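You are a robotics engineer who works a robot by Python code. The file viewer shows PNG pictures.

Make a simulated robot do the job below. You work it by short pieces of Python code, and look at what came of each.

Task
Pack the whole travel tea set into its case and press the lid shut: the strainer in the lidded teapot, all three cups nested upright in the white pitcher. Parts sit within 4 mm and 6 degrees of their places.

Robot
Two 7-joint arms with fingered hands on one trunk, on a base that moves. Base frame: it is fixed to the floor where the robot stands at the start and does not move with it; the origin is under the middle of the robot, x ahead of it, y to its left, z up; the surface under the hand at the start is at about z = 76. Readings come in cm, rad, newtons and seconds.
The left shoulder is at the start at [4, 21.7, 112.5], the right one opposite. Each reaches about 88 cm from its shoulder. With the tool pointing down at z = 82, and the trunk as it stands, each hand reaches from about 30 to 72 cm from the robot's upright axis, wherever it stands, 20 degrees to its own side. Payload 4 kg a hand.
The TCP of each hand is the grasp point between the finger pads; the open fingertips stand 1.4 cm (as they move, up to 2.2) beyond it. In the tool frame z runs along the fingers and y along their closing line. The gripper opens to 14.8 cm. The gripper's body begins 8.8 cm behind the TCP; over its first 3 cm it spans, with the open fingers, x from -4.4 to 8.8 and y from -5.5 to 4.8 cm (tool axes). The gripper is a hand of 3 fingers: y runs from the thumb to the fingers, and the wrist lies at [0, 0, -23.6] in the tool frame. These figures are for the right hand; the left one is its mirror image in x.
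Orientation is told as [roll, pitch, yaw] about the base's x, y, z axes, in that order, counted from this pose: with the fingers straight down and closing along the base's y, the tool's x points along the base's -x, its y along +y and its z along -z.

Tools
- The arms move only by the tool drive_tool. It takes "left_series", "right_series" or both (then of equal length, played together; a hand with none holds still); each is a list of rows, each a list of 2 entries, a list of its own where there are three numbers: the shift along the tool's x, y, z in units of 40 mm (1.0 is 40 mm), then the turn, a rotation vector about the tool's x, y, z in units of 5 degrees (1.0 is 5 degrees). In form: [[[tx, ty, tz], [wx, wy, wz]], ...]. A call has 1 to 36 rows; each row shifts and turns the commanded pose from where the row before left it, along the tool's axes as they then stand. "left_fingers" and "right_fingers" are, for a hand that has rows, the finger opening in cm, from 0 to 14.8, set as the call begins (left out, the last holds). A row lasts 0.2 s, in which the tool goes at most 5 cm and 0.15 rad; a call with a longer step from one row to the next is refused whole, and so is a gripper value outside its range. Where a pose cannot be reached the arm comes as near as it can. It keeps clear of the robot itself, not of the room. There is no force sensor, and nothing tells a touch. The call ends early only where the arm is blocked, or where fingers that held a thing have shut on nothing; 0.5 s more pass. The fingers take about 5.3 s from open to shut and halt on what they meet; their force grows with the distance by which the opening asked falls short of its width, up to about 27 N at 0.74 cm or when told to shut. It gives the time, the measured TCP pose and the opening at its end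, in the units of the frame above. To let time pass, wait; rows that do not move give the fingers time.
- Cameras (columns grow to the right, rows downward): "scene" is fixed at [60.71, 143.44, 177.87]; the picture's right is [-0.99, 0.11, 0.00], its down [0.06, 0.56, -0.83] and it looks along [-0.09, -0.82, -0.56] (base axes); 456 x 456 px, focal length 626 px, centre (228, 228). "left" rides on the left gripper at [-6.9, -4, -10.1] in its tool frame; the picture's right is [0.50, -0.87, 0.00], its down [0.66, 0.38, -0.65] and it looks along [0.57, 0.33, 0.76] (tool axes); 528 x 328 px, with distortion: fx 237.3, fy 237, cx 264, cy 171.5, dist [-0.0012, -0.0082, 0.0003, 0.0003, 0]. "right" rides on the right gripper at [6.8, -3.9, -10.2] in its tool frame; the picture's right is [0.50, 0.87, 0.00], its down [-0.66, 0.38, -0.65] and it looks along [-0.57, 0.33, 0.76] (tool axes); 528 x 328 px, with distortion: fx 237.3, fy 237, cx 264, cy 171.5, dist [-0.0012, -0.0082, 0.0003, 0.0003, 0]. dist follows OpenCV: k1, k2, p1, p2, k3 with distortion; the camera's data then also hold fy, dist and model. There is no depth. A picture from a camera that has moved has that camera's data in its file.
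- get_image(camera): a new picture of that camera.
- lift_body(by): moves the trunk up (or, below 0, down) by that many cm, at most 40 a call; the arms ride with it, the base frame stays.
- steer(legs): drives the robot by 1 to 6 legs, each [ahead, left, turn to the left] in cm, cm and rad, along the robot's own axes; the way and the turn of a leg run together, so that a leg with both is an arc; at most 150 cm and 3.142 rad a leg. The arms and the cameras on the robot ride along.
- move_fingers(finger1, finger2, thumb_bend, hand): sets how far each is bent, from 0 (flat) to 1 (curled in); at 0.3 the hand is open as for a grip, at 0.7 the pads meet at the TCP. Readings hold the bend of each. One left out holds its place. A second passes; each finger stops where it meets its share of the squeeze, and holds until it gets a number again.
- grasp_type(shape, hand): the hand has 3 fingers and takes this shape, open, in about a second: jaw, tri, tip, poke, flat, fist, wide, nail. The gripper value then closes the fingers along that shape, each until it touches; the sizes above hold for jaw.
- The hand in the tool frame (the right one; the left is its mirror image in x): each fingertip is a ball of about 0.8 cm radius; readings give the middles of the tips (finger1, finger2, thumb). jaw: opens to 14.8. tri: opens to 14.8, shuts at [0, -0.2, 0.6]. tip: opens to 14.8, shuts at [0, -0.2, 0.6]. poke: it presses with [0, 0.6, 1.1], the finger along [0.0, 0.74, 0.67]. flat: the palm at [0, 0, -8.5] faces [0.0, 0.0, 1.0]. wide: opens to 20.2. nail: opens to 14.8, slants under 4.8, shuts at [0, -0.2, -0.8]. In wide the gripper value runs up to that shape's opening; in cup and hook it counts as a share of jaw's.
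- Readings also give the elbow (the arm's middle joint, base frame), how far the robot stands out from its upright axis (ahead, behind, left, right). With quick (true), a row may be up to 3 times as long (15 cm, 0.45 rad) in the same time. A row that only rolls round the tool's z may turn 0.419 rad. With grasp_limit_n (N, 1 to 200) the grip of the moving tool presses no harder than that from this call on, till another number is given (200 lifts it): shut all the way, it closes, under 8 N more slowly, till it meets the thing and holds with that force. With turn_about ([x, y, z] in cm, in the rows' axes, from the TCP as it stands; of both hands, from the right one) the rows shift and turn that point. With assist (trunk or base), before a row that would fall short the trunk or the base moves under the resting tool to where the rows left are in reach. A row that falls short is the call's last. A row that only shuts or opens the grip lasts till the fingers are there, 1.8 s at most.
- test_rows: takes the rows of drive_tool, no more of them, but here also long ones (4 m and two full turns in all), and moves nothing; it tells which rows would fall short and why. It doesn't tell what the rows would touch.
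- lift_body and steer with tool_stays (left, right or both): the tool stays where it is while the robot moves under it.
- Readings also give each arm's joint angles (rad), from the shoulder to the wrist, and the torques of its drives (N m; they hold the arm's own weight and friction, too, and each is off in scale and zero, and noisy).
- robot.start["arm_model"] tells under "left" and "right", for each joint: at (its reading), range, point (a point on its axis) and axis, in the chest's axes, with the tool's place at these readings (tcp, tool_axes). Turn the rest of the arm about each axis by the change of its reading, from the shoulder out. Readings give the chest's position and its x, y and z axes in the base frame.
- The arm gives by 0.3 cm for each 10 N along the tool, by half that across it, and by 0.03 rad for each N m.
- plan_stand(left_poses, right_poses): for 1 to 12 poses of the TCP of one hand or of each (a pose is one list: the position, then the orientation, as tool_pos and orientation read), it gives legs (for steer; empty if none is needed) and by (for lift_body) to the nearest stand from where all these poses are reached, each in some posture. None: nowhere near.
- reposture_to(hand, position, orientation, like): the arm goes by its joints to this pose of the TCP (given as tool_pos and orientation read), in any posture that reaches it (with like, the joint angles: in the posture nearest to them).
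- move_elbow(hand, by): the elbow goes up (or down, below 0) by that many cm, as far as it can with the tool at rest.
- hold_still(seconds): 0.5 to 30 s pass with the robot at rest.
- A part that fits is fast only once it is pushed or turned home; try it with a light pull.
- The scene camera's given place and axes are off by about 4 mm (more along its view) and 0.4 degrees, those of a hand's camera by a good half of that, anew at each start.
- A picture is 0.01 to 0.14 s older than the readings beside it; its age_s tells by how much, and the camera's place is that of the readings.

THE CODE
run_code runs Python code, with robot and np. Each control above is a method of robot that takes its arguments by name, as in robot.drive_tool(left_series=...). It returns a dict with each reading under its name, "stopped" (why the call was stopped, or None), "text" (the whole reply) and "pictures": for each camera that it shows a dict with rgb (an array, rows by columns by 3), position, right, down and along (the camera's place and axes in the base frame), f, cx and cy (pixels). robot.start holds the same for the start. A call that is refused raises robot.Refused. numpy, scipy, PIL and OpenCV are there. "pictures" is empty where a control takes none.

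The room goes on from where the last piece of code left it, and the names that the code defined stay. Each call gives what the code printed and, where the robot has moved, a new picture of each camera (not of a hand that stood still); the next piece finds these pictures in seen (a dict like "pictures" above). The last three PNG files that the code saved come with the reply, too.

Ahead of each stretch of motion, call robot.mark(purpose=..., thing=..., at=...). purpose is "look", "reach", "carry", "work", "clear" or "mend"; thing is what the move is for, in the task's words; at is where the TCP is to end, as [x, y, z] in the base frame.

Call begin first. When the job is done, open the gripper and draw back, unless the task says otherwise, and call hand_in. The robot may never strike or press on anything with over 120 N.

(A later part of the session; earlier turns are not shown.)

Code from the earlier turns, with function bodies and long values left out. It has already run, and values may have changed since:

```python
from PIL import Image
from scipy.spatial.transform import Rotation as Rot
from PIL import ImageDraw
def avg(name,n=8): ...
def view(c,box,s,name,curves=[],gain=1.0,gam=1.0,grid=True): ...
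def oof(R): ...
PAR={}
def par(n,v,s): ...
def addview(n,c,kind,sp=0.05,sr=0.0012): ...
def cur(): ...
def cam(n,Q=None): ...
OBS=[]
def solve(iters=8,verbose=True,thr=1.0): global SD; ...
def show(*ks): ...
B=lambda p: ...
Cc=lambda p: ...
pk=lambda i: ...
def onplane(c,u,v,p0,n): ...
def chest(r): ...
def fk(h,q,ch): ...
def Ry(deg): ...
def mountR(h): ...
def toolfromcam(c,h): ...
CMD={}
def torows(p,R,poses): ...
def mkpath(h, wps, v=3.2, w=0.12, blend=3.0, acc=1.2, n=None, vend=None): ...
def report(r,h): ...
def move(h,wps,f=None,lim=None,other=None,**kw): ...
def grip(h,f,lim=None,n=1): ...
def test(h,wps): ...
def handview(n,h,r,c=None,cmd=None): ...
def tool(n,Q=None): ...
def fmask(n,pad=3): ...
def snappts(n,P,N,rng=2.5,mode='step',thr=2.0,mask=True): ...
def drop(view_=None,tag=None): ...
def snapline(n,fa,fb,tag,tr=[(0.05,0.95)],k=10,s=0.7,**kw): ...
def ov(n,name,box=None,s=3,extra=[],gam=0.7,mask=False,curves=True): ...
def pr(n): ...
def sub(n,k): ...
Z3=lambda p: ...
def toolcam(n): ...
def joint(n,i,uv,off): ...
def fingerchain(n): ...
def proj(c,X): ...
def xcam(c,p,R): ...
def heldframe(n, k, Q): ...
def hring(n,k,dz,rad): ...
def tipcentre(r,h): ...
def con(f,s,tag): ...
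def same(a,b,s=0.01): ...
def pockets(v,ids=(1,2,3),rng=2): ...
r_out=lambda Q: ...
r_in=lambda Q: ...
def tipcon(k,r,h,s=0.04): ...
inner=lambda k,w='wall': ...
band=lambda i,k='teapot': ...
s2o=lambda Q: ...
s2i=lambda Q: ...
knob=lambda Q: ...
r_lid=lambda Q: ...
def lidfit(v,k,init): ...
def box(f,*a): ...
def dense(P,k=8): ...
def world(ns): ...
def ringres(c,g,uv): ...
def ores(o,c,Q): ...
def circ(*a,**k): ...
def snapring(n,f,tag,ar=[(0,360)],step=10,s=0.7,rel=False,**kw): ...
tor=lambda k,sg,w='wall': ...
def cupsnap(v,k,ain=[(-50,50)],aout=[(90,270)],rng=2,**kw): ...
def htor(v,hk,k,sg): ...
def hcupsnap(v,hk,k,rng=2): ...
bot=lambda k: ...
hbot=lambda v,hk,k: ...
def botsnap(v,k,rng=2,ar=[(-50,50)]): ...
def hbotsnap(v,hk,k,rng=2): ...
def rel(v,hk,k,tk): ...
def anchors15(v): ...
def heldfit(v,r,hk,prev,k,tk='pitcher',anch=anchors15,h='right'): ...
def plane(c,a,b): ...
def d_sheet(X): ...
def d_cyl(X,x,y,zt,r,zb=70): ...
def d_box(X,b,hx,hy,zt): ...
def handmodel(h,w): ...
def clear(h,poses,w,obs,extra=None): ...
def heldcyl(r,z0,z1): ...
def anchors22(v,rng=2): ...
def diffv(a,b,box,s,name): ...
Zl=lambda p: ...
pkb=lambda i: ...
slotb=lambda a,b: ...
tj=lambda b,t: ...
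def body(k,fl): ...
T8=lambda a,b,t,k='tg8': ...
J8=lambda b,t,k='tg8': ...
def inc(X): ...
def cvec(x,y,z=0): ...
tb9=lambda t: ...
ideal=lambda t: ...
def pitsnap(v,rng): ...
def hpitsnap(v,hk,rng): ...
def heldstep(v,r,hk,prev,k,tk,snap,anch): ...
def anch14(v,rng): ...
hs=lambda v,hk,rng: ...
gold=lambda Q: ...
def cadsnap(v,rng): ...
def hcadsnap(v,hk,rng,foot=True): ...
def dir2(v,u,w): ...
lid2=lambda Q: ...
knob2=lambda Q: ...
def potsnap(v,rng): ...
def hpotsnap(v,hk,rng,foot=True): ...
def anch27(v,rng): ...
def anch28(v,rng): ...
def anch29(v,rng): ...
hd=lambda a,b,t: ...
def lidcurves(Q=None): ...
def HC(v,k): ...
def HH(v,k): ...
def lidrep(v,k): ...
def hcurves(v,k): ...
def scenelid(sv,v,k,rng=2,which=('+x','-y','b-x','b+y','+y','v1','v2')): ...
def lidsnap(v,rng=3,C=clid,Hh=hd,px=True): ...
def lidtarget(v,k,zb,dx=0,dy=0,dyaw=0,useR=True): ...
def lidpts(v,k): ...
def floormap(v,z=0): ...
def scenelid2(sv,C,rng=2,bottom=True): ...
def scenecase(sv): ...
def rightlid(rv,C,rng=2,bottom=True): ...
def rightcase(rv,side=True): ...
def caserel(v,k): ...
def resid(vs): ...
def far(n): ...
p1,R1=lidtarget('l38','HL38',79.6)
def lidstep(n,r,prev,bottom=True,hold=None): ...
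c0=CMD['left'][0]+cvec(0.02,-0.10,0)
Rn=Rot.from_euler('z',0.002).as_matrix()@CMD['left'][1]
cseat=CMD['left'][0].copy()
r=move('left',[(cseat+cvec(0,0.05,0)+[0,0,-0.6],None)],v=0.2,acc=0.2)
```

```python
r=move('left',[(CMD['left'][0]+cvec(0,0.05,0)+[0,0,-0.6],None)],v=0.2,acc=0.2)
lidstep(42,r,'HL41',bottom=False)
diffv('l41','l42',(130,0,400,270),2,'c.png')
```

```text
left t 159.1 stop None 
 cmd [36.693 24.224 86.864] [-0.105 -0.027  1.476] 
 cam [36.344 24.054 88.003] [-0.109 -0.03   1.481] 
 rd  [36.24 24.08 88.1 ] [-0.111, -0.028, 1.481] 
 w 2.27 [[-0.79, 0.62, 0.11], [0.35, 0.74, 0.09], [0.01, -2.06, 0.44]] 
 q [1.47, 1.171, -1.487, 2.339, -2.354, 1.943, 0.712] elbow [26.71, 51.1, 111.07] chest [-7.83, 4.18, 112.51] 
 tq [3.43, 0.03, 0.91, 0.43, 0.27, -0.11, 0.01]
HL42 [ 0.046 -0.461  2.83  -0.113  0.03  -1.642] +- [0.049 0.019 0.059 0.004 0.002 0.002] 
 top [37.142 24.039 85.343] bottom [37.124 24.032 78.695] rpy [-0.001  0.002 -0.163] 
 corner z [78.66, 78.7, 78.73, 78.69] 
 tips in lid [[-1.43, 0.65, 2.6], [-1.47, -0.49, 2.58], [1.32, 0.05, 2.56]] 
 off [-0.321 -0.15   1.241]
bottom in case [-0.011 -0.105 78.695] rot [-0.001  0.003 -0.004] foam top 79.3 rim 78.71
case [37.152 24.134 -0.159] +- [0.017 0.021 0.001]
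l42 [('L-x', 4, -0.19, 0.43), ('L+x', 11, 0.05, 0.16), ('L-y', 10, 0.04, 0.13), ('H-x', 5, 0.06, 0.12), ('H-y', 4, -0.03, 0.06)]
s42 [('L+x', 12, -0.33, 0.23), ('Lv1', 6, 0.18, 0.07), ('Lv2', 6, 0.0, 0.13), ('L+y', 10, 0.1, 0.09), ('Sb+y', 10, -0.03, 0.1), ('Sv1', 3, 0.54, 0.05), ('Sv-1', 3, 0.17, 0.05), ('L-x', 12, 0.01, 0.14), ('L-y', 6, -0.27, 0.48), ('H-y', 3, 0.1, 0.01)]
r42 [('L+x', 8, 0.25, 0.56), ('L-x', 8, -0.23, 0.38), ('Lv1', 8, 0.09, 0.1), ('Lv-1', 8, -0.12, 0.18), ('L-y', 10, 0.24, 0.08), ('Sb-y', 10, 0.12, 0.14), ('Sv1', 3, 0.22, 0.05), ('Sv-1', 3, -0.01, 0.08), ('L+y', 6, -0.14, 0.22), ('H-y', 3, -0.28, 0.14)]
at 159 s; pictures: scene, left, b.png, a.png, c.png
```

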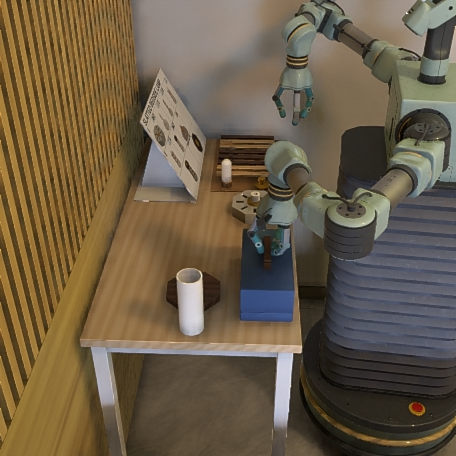

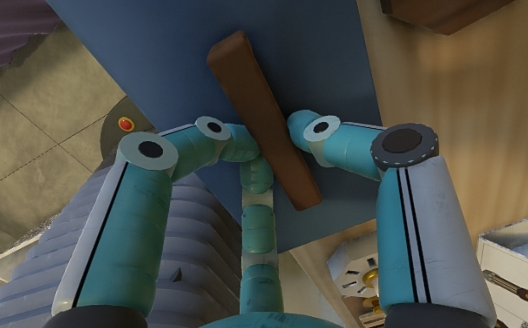

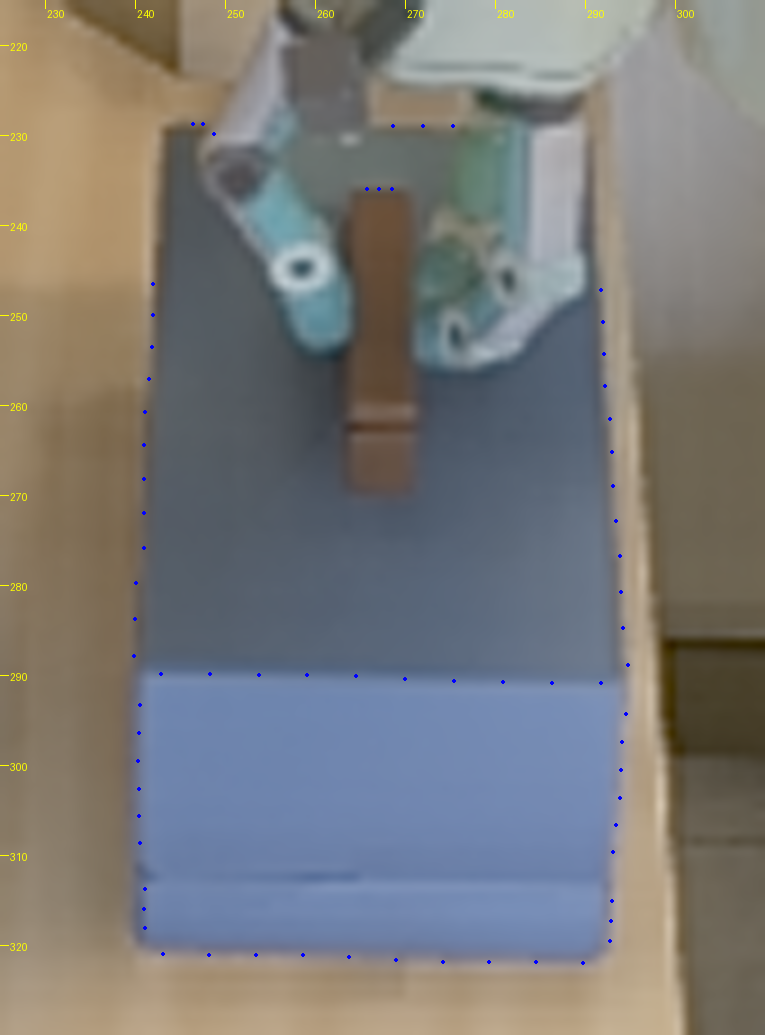

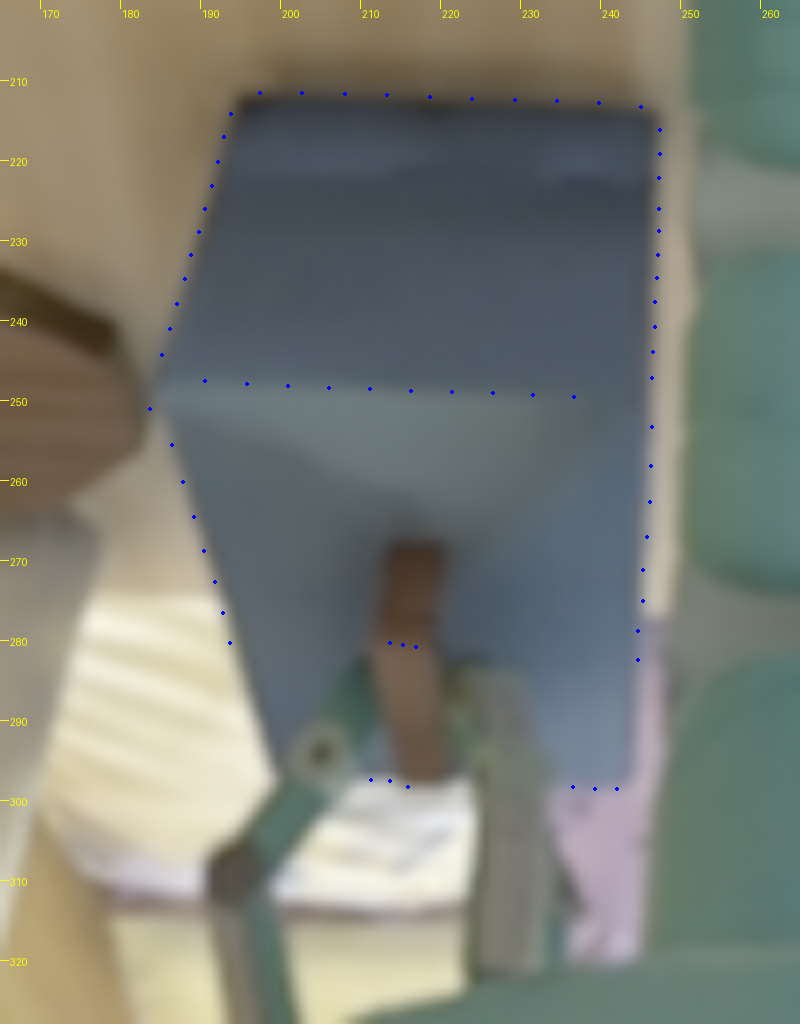

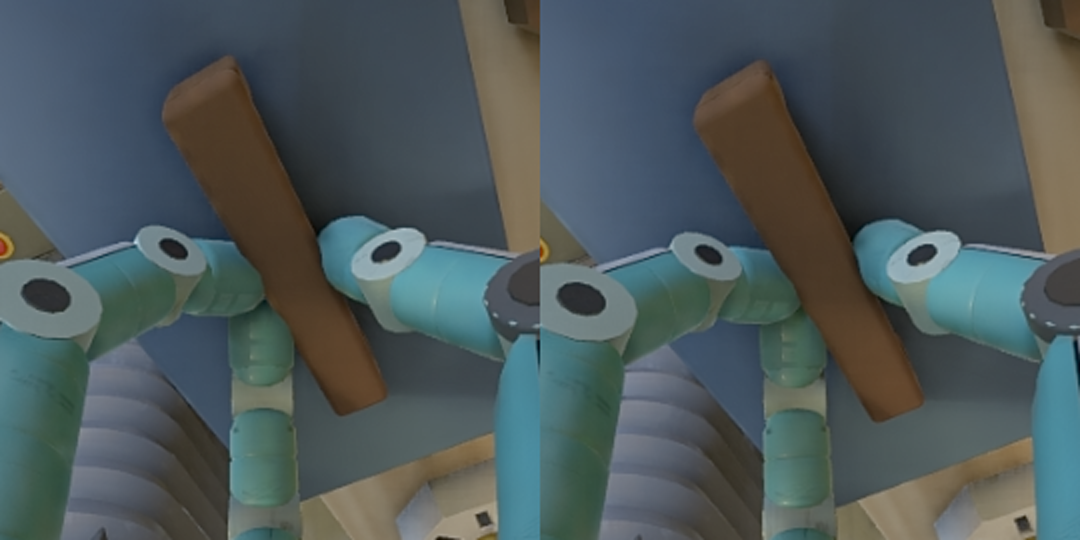

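```python
r=move('left',[(CMD['left'][0]+[0,0,-0.45],None)],v=0.2,acc=0.2)
lidstep(43,r,'HL42',bottom=False)
diffv('l42','l43',(130,0,400,270),2,'c.png')
```

```text
left t 160.2 stop None 
 cmd [36.693 24.224 86.414] [-0.105 -0.027  1.476] 
 cam [36.515 24.06  86.738] [-0.105 -0.029  1.482] 
 rd  [36.46 24.07 86.81] [-0.104, -0.03, 1.485] 
 w 1.89 [[-0.75, 0.01, 0.03], [0.15, 0.17, 0.08], [-0.06, -1.21, 0.23]] 
 q [1.442, 1.171, -1.499, 2.335, -2.372, 1.918, 0.73] elbow [26.7, 50.79, 110.66] chest [-7.42, 4.3, 112.56] 
 tq [7.22, 1.71, 5.88, 0.68, 0.73, 0.44, 0.06]
HL43 [-0.217 -0.488  2.031 -0.115 -0.001 -1.644] +- [0.092 0.022 0.085 0.007 0.005 0.003] 
 top [37.102 24.239 84.923] bottom [37.045 24.443 78.274] rpy [ 0.029  0.013 -0.16 ] 
 corner z [78.54, 77.84, 78.0, 78.71] 
 tips in lid [[-0.76, 0.48, 1.93], [-0.85, -0.43, 1.86], [0.52, -0.12, 1.87]] 
 off [-0.309 -0.197  0.471]
bottom in case [-0.152  0.287 78.274] rot [ 0.029  0.013 -0.001] foam top 79.3 rim 78.7
case [37.151 24.135 -0.159] +- [0.017 0.02  0.001]
l43 [('L+x', 10, 0.04, 0.22), ('H-y', 1, -0.45, 0.0), ('H+x', 1, -0.92, 0.0)]
s43 [('L+x', 12, 0.04, 0.32), ('Lv1', 6, 0.14, 0.08), ('Lv2', 6, -0.13, 0.17), ('L+y', 8, 0.85, 0.26), ('Sb+y', 10, 0.14, 0.16), ('Sv1', 3, 0.63, 0.05), ('Sv-1', 3, 0.39, 0.0), ('L-x', 9, 0.39, 0.17), ('L-y', 5, -0.23, 0.86)]
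r43 [('L+x', 8, 0.92, 0.24), ('L-x', 8, -0.33, 0.31), ('Lv1', 8, -0.06, 0.22), ('Lv-1', 8, -0.11, 0.26), ('L-y', 2, 1.08, 0.01), ('Sb-y', 10, 0.08, 0.14), ('Sv1', 3, -0.42, 0.05), ('Sv-1', 3, -0.71, 0.05), ('L+y', 5, 0.14, 0.13)]
at 160 s; pictures: scene, left, b.png, a.png, c.png
```

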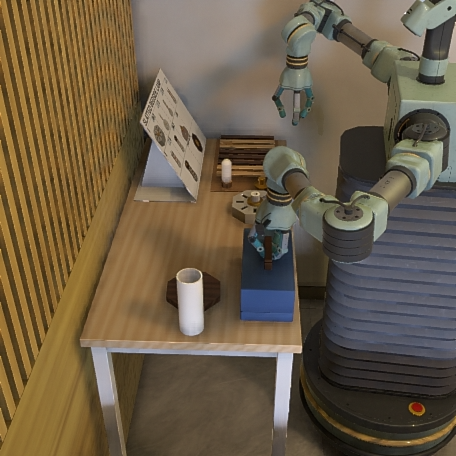

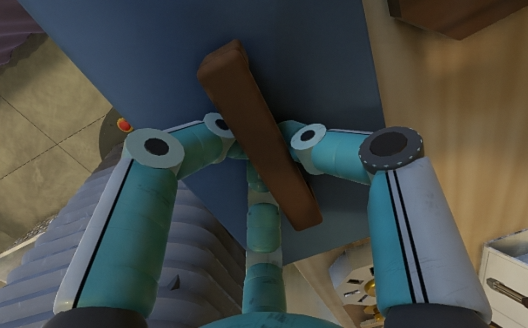

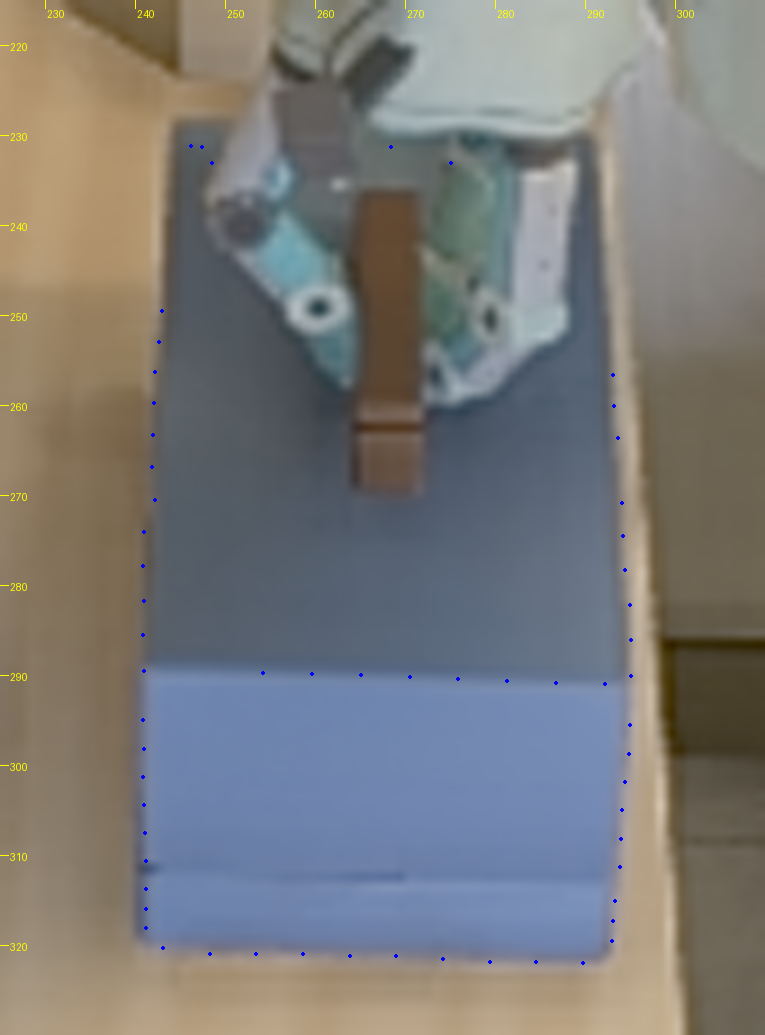

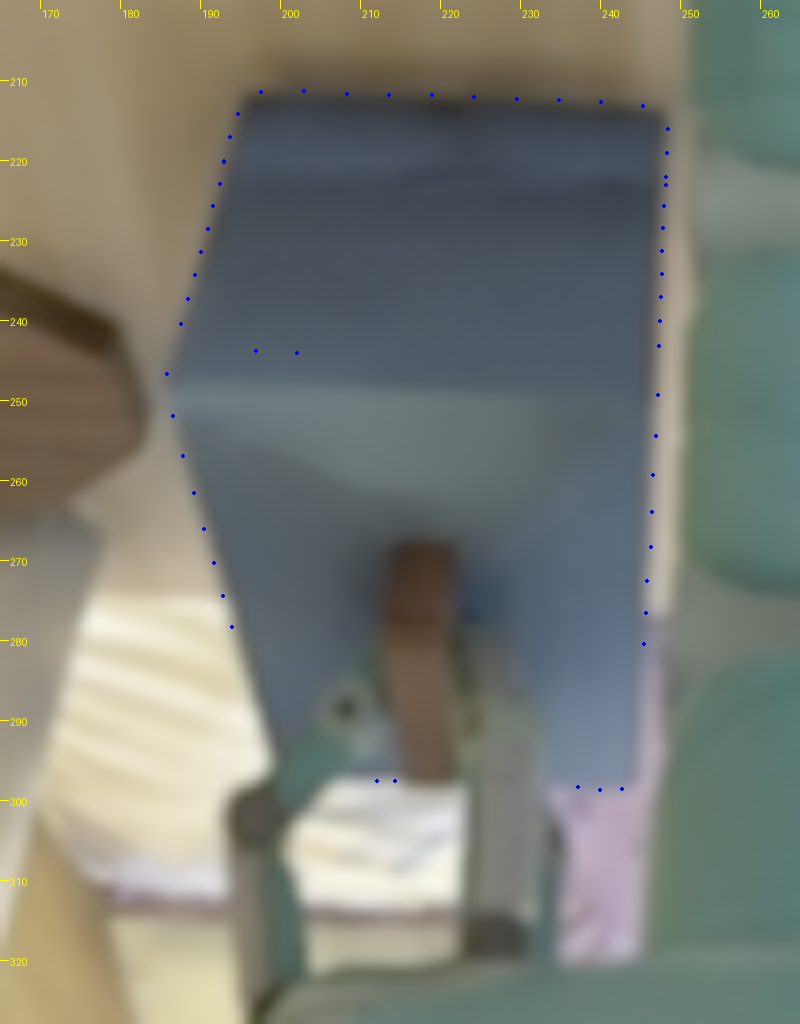

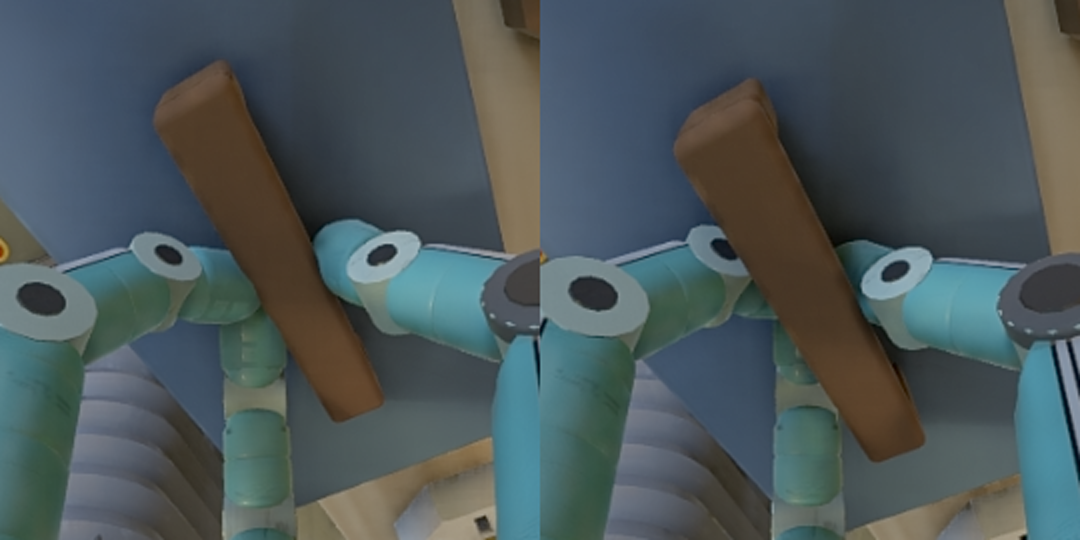

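```python
OBS[:]=[o for o in OBS if o[1] not in('l43','s43','r43')]
PAR['HL43'][0]=PAR['HL42'][0]+np.array([0,0.3,-1.3,0,0,0]);PAR['HL43'][1]=PAR['HL43'][0].copy()
def CS(k): return lambda a,b,t:body(k,lambda Q:np.array([a*Q['shell'][0],b*Q['shell'][1],t*Q['shell'][2]]))
def casesnap(sv,rv,k):
    S=CS(k)
    snapline(sv,S(-1,1,0),S(1,1,0),'Sb+y',k=14,rng=2,thr=4)
    for a in(1,-1): snapline(sv,S(a,1,0),S(a,1,1),'Sv%d'%a,tr=[(0.3,0.8)],k=3,rng=2,thr=3)
    kw=dict(rng=2,mask=False)
    snapline(rv,S(-1,-1,0),S(1,-1,0),'Sb-y',k=14,thr=4,**kw)
    for a in(1,-1): snapline(rv,S(a,-1,0),S(a,-1,1),'Sv%d'%a,tr=[(0.3,0.9)],k=3,thr=4,**kw)
def lidfit(n):
    v,rv,sv,k,ck='l%d'%n,'r%d'%n,'s%d'%n,'HL%d'%n,'CS%d'%n;Q=cur()
    if ck not in PAR: par(ck,np.r_[Q['case'][:2]-[0.1,0],Q['tz'],0,0,Q['case'][2]],np.array([1,1,1,.01,.02,.1]))
    for rng in(5,3,2):
        C=HC(v,k); lidsnap(v,rng,C,HH(v,k)); scenelid2(sv,C,2,False); casesnap(sv,rv,ck); rightlid(rv,C,2,False); far(n)
        solve(verbose=False,iters=2)
    lidrep(v,k); caserel(v,k); show('case',ck); resid([v,sv,rv])
lidfit(43)
def strip(vs,box,s,name,gam=0.6,gain=1):
    ims=[view(cam(v),box,s,'t.png',gam=gam,gain=gain) for v in vs]; W,H=ims[0].size; M=Image.new('RGB',(W*len(ims),H))
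    for i,im in enumerate(ims): ImageDraw.Draw(im).text((W-30,H-12),vs[i],fill='red'); M.paste(im,(W*i,0))
    M.save(name)
strip(['s40','s41','s42','s43'],(235,280,302,328),5,'a.png',gam=1)
strip(['r40','r41','r42','r43'],(180,205,252,260),5,'b.png',gam=1,gain=2)
```

```text
HL43 [ 0.024 -0.282  1.426 -0.104  0.031 -1.648] +- [0.051 0.017 0.057 0.002 0.002 0.002] 
 top [36.96  24.068 85.388] bottom [36.962 24.064 78.74 ] rpy [-0.001 -0.    -0.166] 
 corner z [78.74, 78.75, 78.74, 78.73] 
 tips in lid [[-0.49, 0.7, 1.38], [-0.57, -0.21, 1.29], [0.79, 0.11, 1.29]] 
 off [-0.162 -0.135  0.362]
bottom in case [-0.176 -0.099 78.74 ] rot [-0.001 -0.    -0.007] foam top 79.29 rim 78.71
case [37.152 24.134 -0.159] +- [0.017 0.021 0.001]
CS43 [36.985 24.089 75.925 -0.002 -0.005 -0.161] +- [0.067 0.146 0.084 0.01  0.01  0.004]
l43 [('L-x', 8, -0.02, 0.1), ('L+x', 11, 0.05, 0.11), ('L-y', 7, 0.03, 0.31), ('H-x', 10, 0.02, 0.3), ('H-y', 4, 0.03, 0.07), ('H+x', 6, -0.07, 0.05)]
s43 [('L+x', 12, -0.24, 0.25), ('Lv1', 6, 0.11, 0.11), ('Lv2', 6, 0.02, 0.15), ('L+y', 10, 0.08, 0.1), ('Sb+y', 14, -0.01, 0.13), ('Sv1', 3, 0.13, 0.05), ('Sv-1', 3, -0.1, 0.0), ('L-x', 12, 0.02, 0.13), ('L-y', 6, -0.09, 0.38), ('H-y', 3, -0.02, 0.05)]
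r43 [('Sb-y', 14, -0.01, 0.12), ('Sv1', 3, 0.13, 0.05), ('Sv-1', 3, -0.1, 0.0), ('L+x', 7, -0.09, 0.07), ('L-x', 7, -0.0, 0.11), ('Lv1', 8, -0.13, 0.07), ('Lv-1', 8, 0.14, 0.2), ('L-y', 10, 0.24, 0.13), ('L+y', 6, 0.08, 0.26), ('H-y', 3, -0.5, 0.0)]
at 160 s; pictures: a.png, t.png, b.png
```

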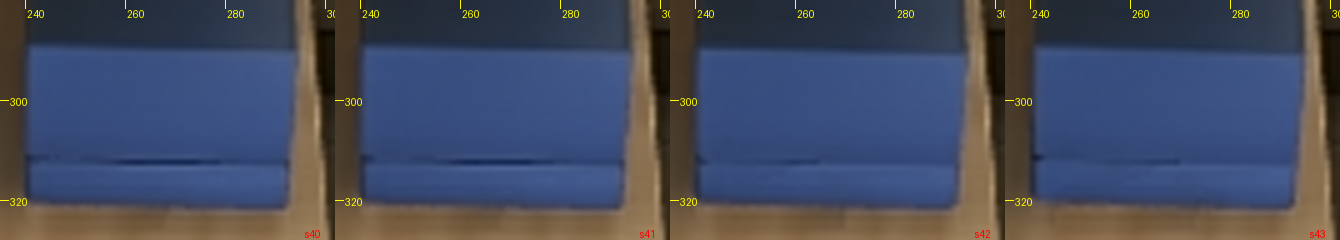

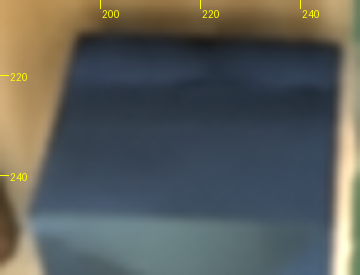

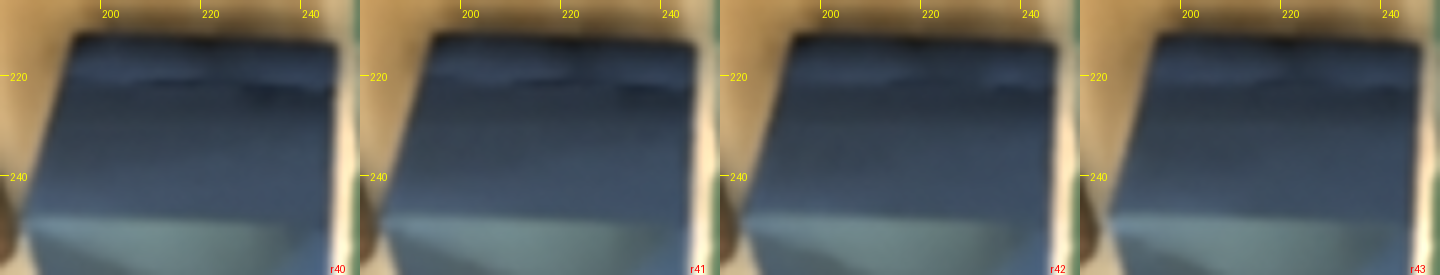

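```python
robot.mark(purpose='work',thing='case lid (light pull to check that it holds)',at=[float(x) for x in tool('l43')[0]+[0,0,0.3]])
c43=CMD['left'][0].copy()
r=move('left',[(c43+[0.08,0,0.42],None)],v=0.15,acc=0.15)
def views(n,r,prev,d=0):
    handview('l%d'%n,'left',r); handview('r%d'%n,'right',r); addview('s%d'%n,avg('scene',16),'scene'); par('HL%d'%n,PAR[prev][0]+d,np.array([1,1,1,.1,.1,.1]))
views(44,r,'HL43'); lidfit(44)
diffv('l43','l44',(130,0,400,270),2,'c.png')
def strip(vs,box,s,name,gam=0.6,gain=1):
    ims=[view(cam(v),box,s,name,gam=gam,gain=gain) for v in vs]; W,H=ims[0].size; M=Image.new('RGB',(W*len(ims),H))
    for i,im in enumerate(ims): ImageDraw.Draw(im).text((W-30,H-12),vs[i],fill='red'); M.paste(im,(W*i,0))
    M.save(name)
strip(['s40','s43','s44'],(235,280,302,328),7,'a.png',gam=1)
strip(['r40','r43','r44'],(180,205,252,260),6,'b.png',gam=1,gain=2)
```

```text
left t 161.5 stop None 
 cmd [36.773 24.224 86.834] [-0.105 -0.027  1.476] 
 cam [36.33  24.466 86.817] [-0.1   -0.029  1.485] 
 rd  [36.28 24.28 86.89] [-0.101, -0.029, 1.488] 
 w 1.71 [[-0.86, 0.2, 0.12], [0.35, 0.36, 0.15], [-0.01, -1.21, 0.28]] 
 q [1.445, 1.175, -1.496, 2.339, -2.367, 1.923, 0.726] elbow [26.5, 50.97, 110.5] chest [-7.41, 4.35, 112.56] 
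 tq [10.46, 0.86, 9.22, 0.75, -0.3, 0.09, 0.07]
HL44 [ 0.055 -0.177  1.521 -0.113  0.031 -1.631] +- [0.048 0.017 0.056 0.002 0.002 0.002] 
 top [36.64  24.305 85.416] bottom [36.554 24.295 78.773] rpy [-0.003  0.013 -0.146] 
 corner z [78.65, 78.74, 78.89, 78.81] 
 tips in lid [[-0.59, 0.84, 1.38], [-0.67, -0.38, 1.29], [0.88, 0.08, 1.35]] 
 off [-0.459  0.121  0.078]
bottom in case [-0.616  0.064 78.773] rot [-0.004  0.013  0.013] foam top 79.29 rim 78.71
case [37.152 24.134 -0.159] +- [0.016 0.02  0.001]
CS44 [36.601 24.302 75.968 -0.001  0.002 -0.144] +- [0.067 0.146 0.084 0.01  0.01  0.004]
l44 [('L-x', 11, 0.0, 0.14), ('L+x', 11, 0.04, 0.07), ('L-y', 8, 0.04, 0.27), ('H-x', 9, 0.09, 0.47), ('H-y', 4, -0.1, 0.07), ('H+x', 6, -0.09, 0.08)]
s44 [('L+x', 12, -0.49, 0.31), ('Lv1', 6, 0.13, 0.06), ('Lv2', 3, 1.09, 0.5), ('L+y', 10, 0.25, 0.14), ('Sb+y', 14, -0.0, 0.12), ('Sv1', 3, -0.04, 0.55), ('Sv-1', 3, 0.05, 0.05), ('L-x', 10, 0.19, 0.49), ('L-y', 6, -0.02, 0.09), ('H-y', 3, 0.21, 0.0)]
r44 [('Sb-y', 14, -0.01, 0.09), ('Sv1', 3, 0.11, 0.09), ('Sv-1', 3, -0.09, 0.13), ('L+x', 8, 0.06, 0.1), ('L-x', 8, -0.11, 0.28), ('Lv1', 8, 0.04, 0.1), ('Lv-1', 8, -0.03, 0.28), ('L-y', 10, 0.25, 0.05), ('L+y', 6, -0.08, 0.38), ('H-y', 3, -0.11, 0.0)]
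at 161 s; pictures: scene, c.png, a.png, b.png
```

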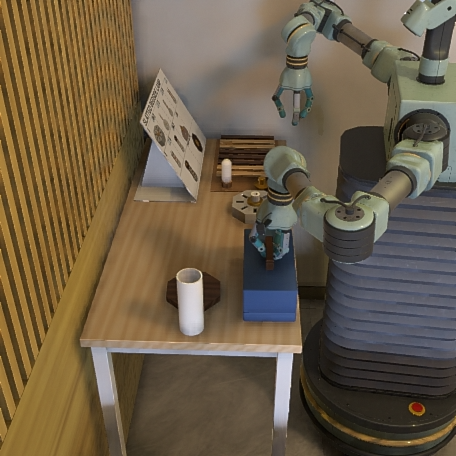

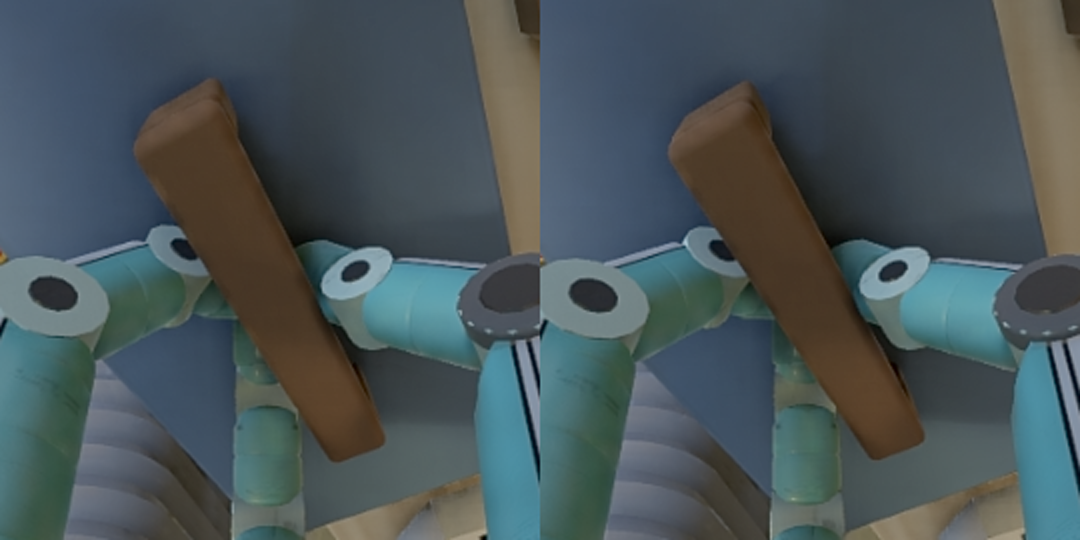

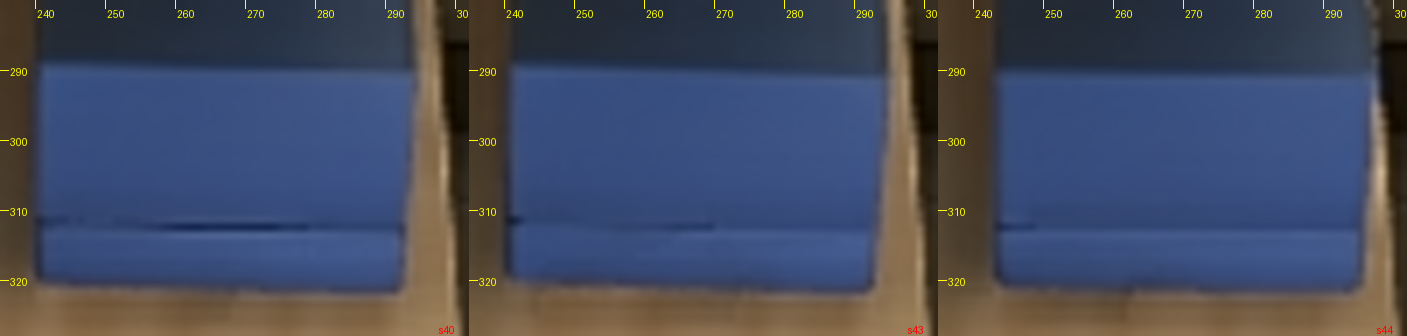

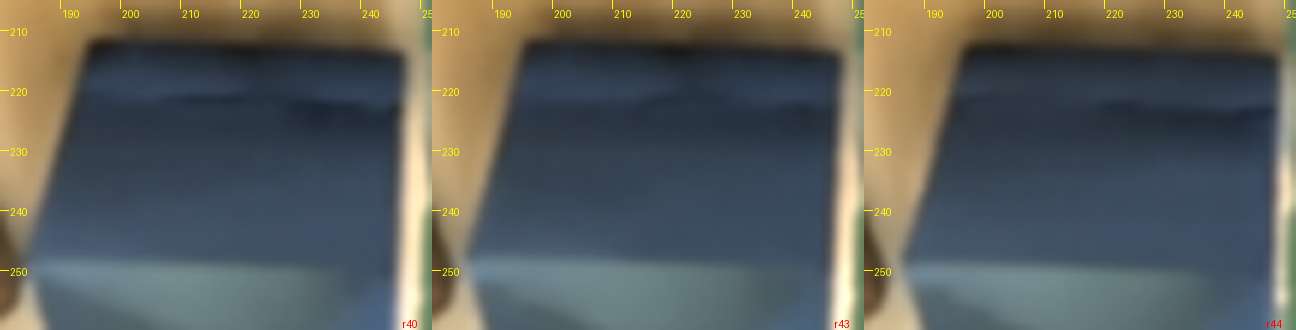

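```python
robot.mark(purpose='clear',thing='case lid',at=[36.5,24.3,99.0])
r=move('left',[(CMD['left'][0]+[0.15,-0.05,-0.32],None)],v=0.25,acc=0.25)
r=move('left',[(CMD['left'][0]+[-0.2,0,0.35],None)],f=7.0,n=9)
handview('l45','left',r); view(cam('l45'),(60,0,460,290),3,'a.png',gam=0.55)
```

```text
left t 162.5 stop None 
 cmd [36.923 24.174 86.514] [-0.105 -0.027  1.476] 
 cam [36.556 24.059 86.778] [-0.102 -0.03   1.486] 
 rd  [36.49 24.13 86.88] [-0.103, -0.028, 1.488] 
 w 1.51 [[-0.81, 0.36, 0.1], [0.18, 0.3, 0.19], [-0.02, -1.11, 0.26]] 
 q [1.442, 1.171, -1.496, 2.332, -2.368, 1.92, 0.726] elbow [26.52, 50.94, 111.0] chest [-7.5, 4.32, 112.64] 
 tq [9.52, 0.73, 8.75, 0.15, -0.63, -0.41, -0.03]
left t 165.5 stop None 
 cmd [36.723 24.174 86.864] [-0.105 -0.027  1.476] 
 cam [36.455 24.125 87.388] [-0.104 -0.027  1.49 ] 
 rd  [36.25 24.02 87.33] [-0.105, -0.025, 1.489] 
 w 6.91 [[-3.67, 2.08, 0.56], [3.64, 2.14, 0.58], [0.07, -4.2, 0.55]] 
 q [1.452, 1.173, -1.489, 2.337, -2.36, 1.93, 0.726] elbow [26.73, 50.84, 111.16] chest [-7.56, 4.18, 112.56] 
 tq [7.32, 0.86, 4.88, 0.92, -0.2, 0.19, 0.02]
at 166 s; pictures: scene, left, a.png
```

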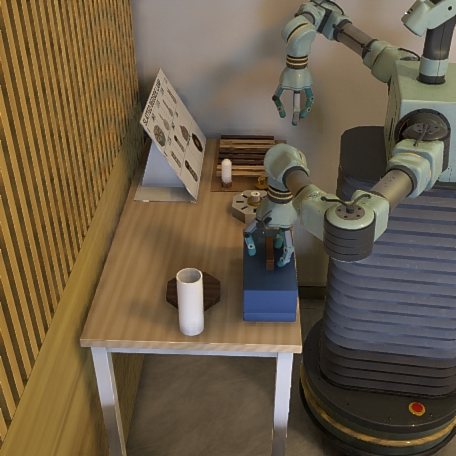

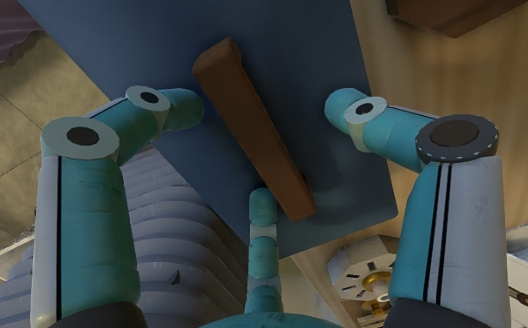

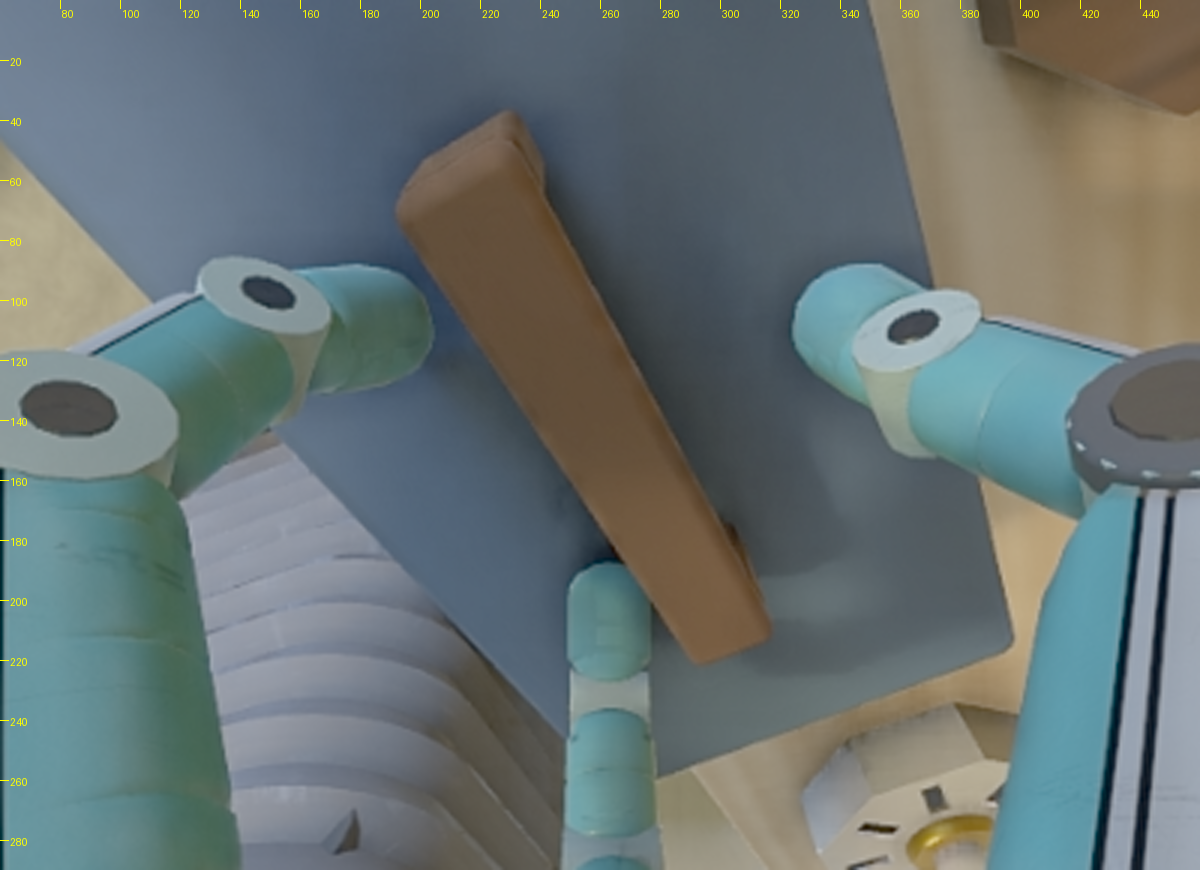

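```python
c0=CMD['left'][0].copy()
r=move('left',[(c0+[-0.3,0,4],None),(c0+[0,0,12.5],84)],blend=1.5,acc=0.9)
handview('l46','left',r); handview('r46','right',r); addview('s46',avg('scene',16),'scene')
Q=cur();p,R=heldframe('l44','HL44',Q);tp,tR=tool('l46')
par('HL46',np.r_[tR.T@(p-tp),0,0,-0.146-oof(tR)[2]],np.array([1,1,1,.1,.1,.1]))
par('CS46',Q['CS44'],np.array([1,1,1,.01,.02,.1]))
lidfit(46)
strip(['s0','s46'],(70,120,310,360),3,'a.png',gam=0.8)
strip(['s43','s46'],(228,218,308,330),7,'b.png',gam=0.8)
strip(['r43','r46'],(175,200,262,310),7,'c.png',gam=0.8,gain=1.6)
```

```text
left t 167.7 stop None 
 cmd [36.723 24.174 99.364] [0.    0.    1.466] 
 cam [36.454 23.852 99.722] [ 0.003 -0.002  1.478] 
 rd  [36.22 23.88 99.79] [0.003, -0.003, 1.476] 
 w 6.95 [[-3.67, 2.08, 0.56], [3.71, 2.26, 0.66], [0.07, -4.2, 0.55]] 
 q [1.763, 1.124, -1.408, 2.18, -2.121, 2.26, 0.457] elbow [27.52, 49.49, 116.77] chest [-7.53, 4.2, 112.56] 
 tq [8.66, -1.2, 6.26, -0.53, -0.05, 0.02, 0.12]
HL46 [-0.19  -0.338 14.36   0.003  0.002 -1.617] +- [0.049 0.021 0.073 0.004 0.003 0.002] 
 top [36.62  24.125 85.368] bottom [36.616 24.133 78.729] rpy [ 0.001  0.001 -0.14 ] 
 corner z [78.74, 78.71, 78.72, 78.75] 
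 tips in lid [[-2.54, 3.34, 13.81], [-2.37, -4.04, 13.7], [3.91, -0.11, 13.8]] 
 off [-0.41  -0.255  0.363]
bottom in case [-0.531 -0.083 78.729] rot [0.001 0.001 0.019] foam top 79.29 rim 78.71
case [37.153 24.132 -0.159] +- [0.016 0.02  0.001]
CS46 [36.683 24.243 75.918 -0.002  0.001 -0.137] +- [0.068 0.147 0.087 0.01  0.01  0.004]
l46 [('L-x', 23, -0.08, 0.34), ('L+x', 8, -0.06, 0.08), ('L-y', 11, 0.07, 0.15), ('H-x', 10, 0.13, 0.22), ('H-y', 4, -0.01, 0.13), ('H+x', 6, 0.0, 0.13)]
s46 [('L+x', 12, -0.67, 0.41), ('Lv1', 6, 0.19, 0.03), ('Lv2', 4, 1.1, 0.65), ('L+y', 10, 0.11, 0.22), ('Sb+y', 14, -0.0, 0.13), ('Sv1', 3, -0.07, 0.5), ('Sv-1', 3, 0.09, 0.05), ('L-x', 10, 0.2, 0.43), ('L-y', 6, -0.14, 0.05), ('H-y', 3, -0.16, 0.05)]
r46 [('Sb-y', 14, -0.01, 0.13), ('Sv1', 3, 0.13, 0.09), ('Sv-1', 3, -0.07, 0.13), ('L+x', 7, 0.09, 0.11), ('L-x', 8, 0.03, 0.35), ('Lv1', 8, -0.05, 0.1), ('Lv-1', 8, -0.2, 0.33), ('L-y', 10, -0.08, 0.13), ('L+y', 6, -0.02, 0.34), ('H-y', 3, 0.15, 0.05)]
at 168 s; pictures: scene, left, a.png, b.png, c.png
```

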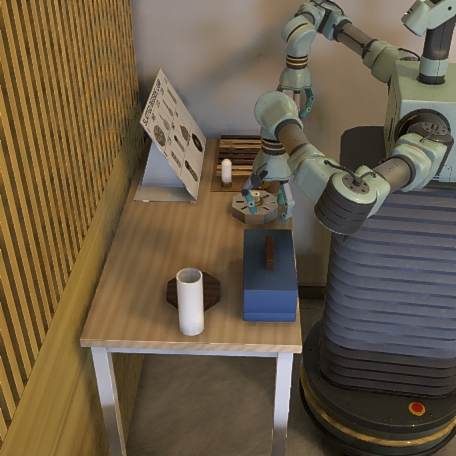

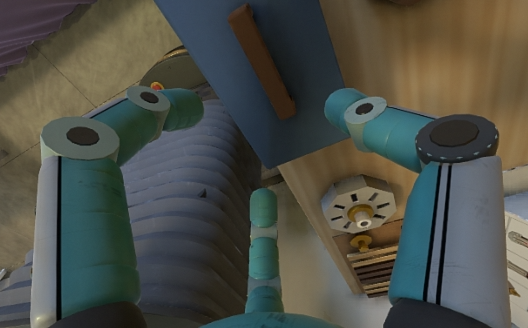

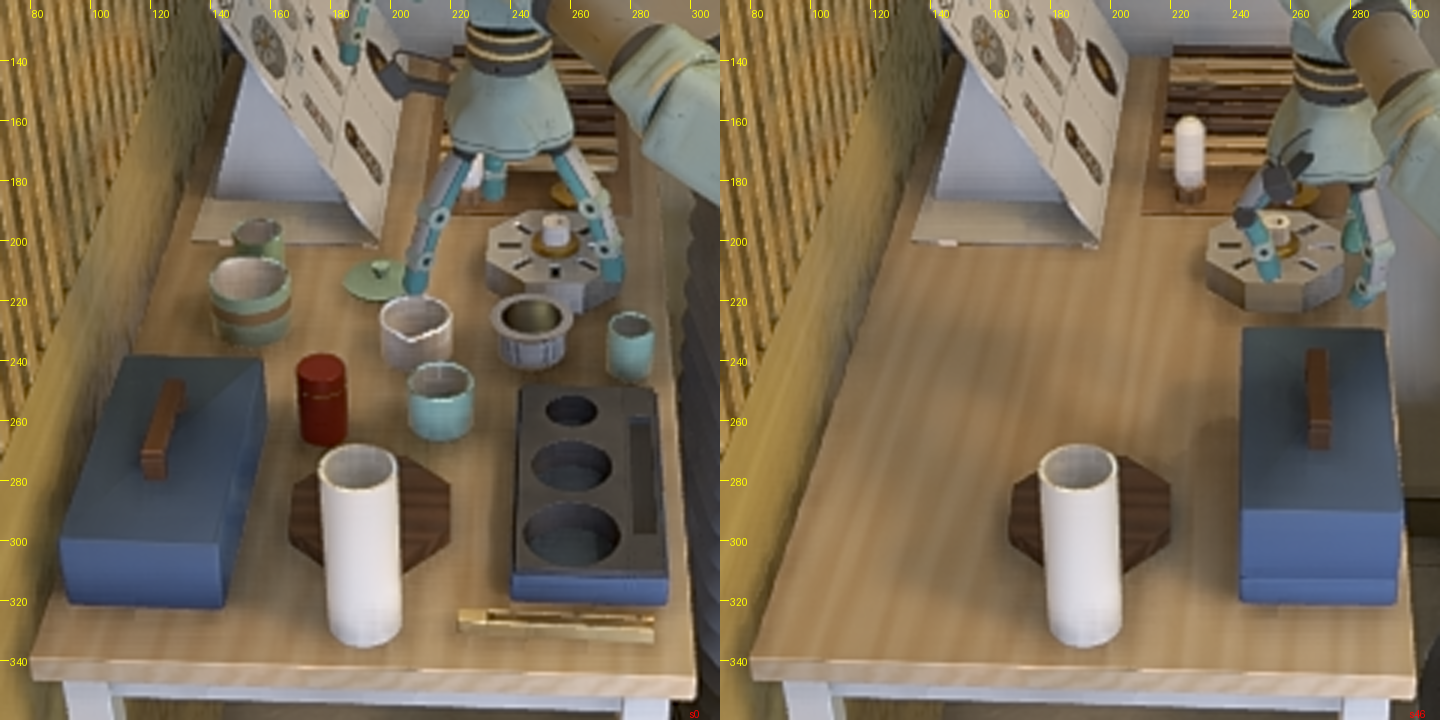

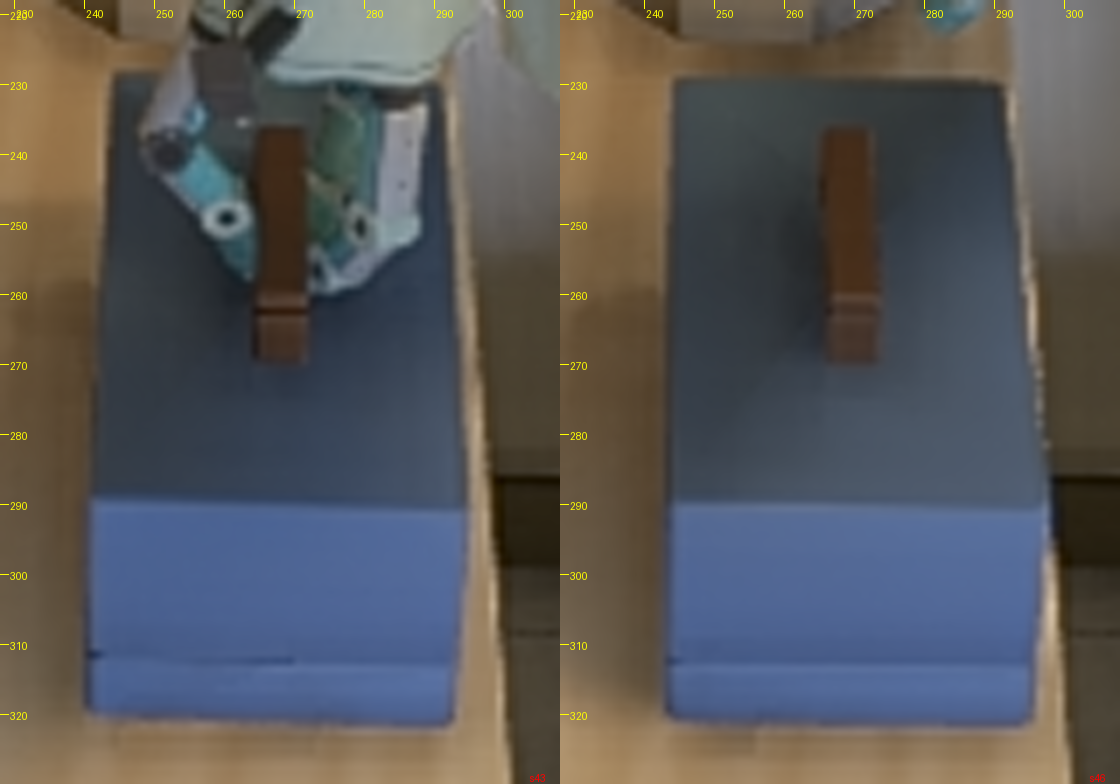

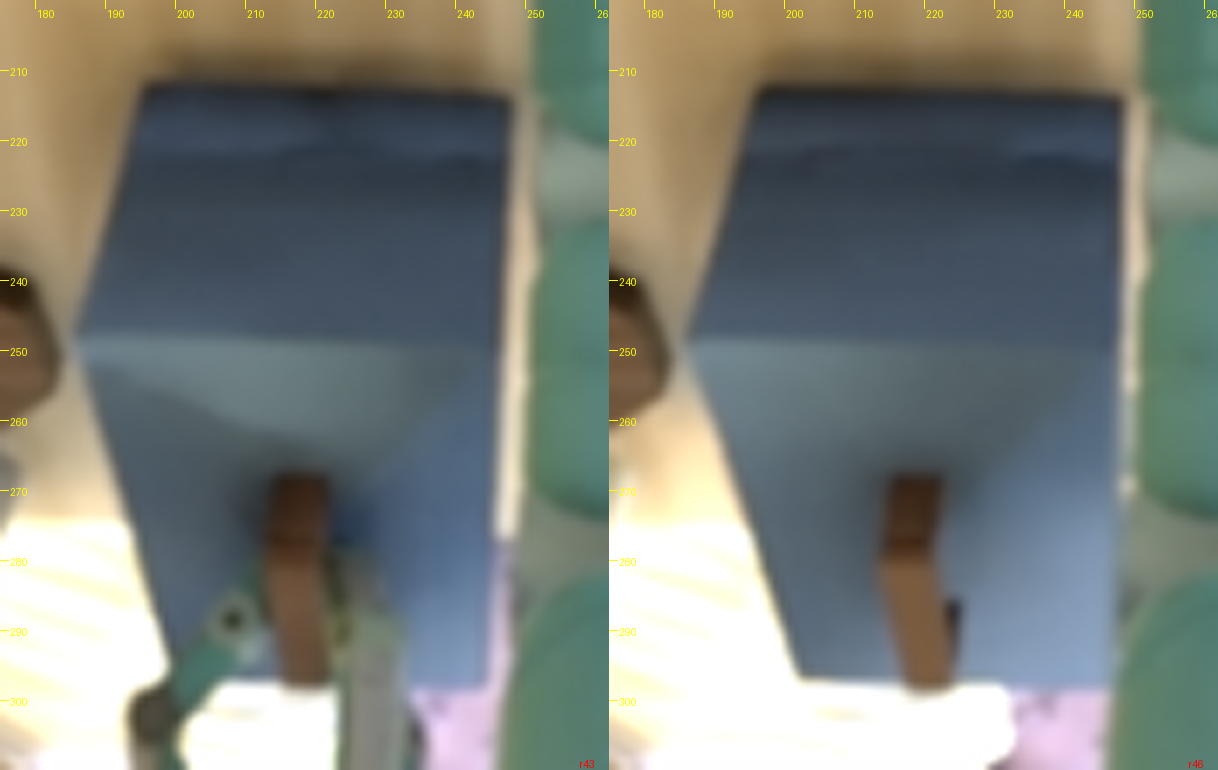

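Request:
hand_in()

```text
Handed in.
```

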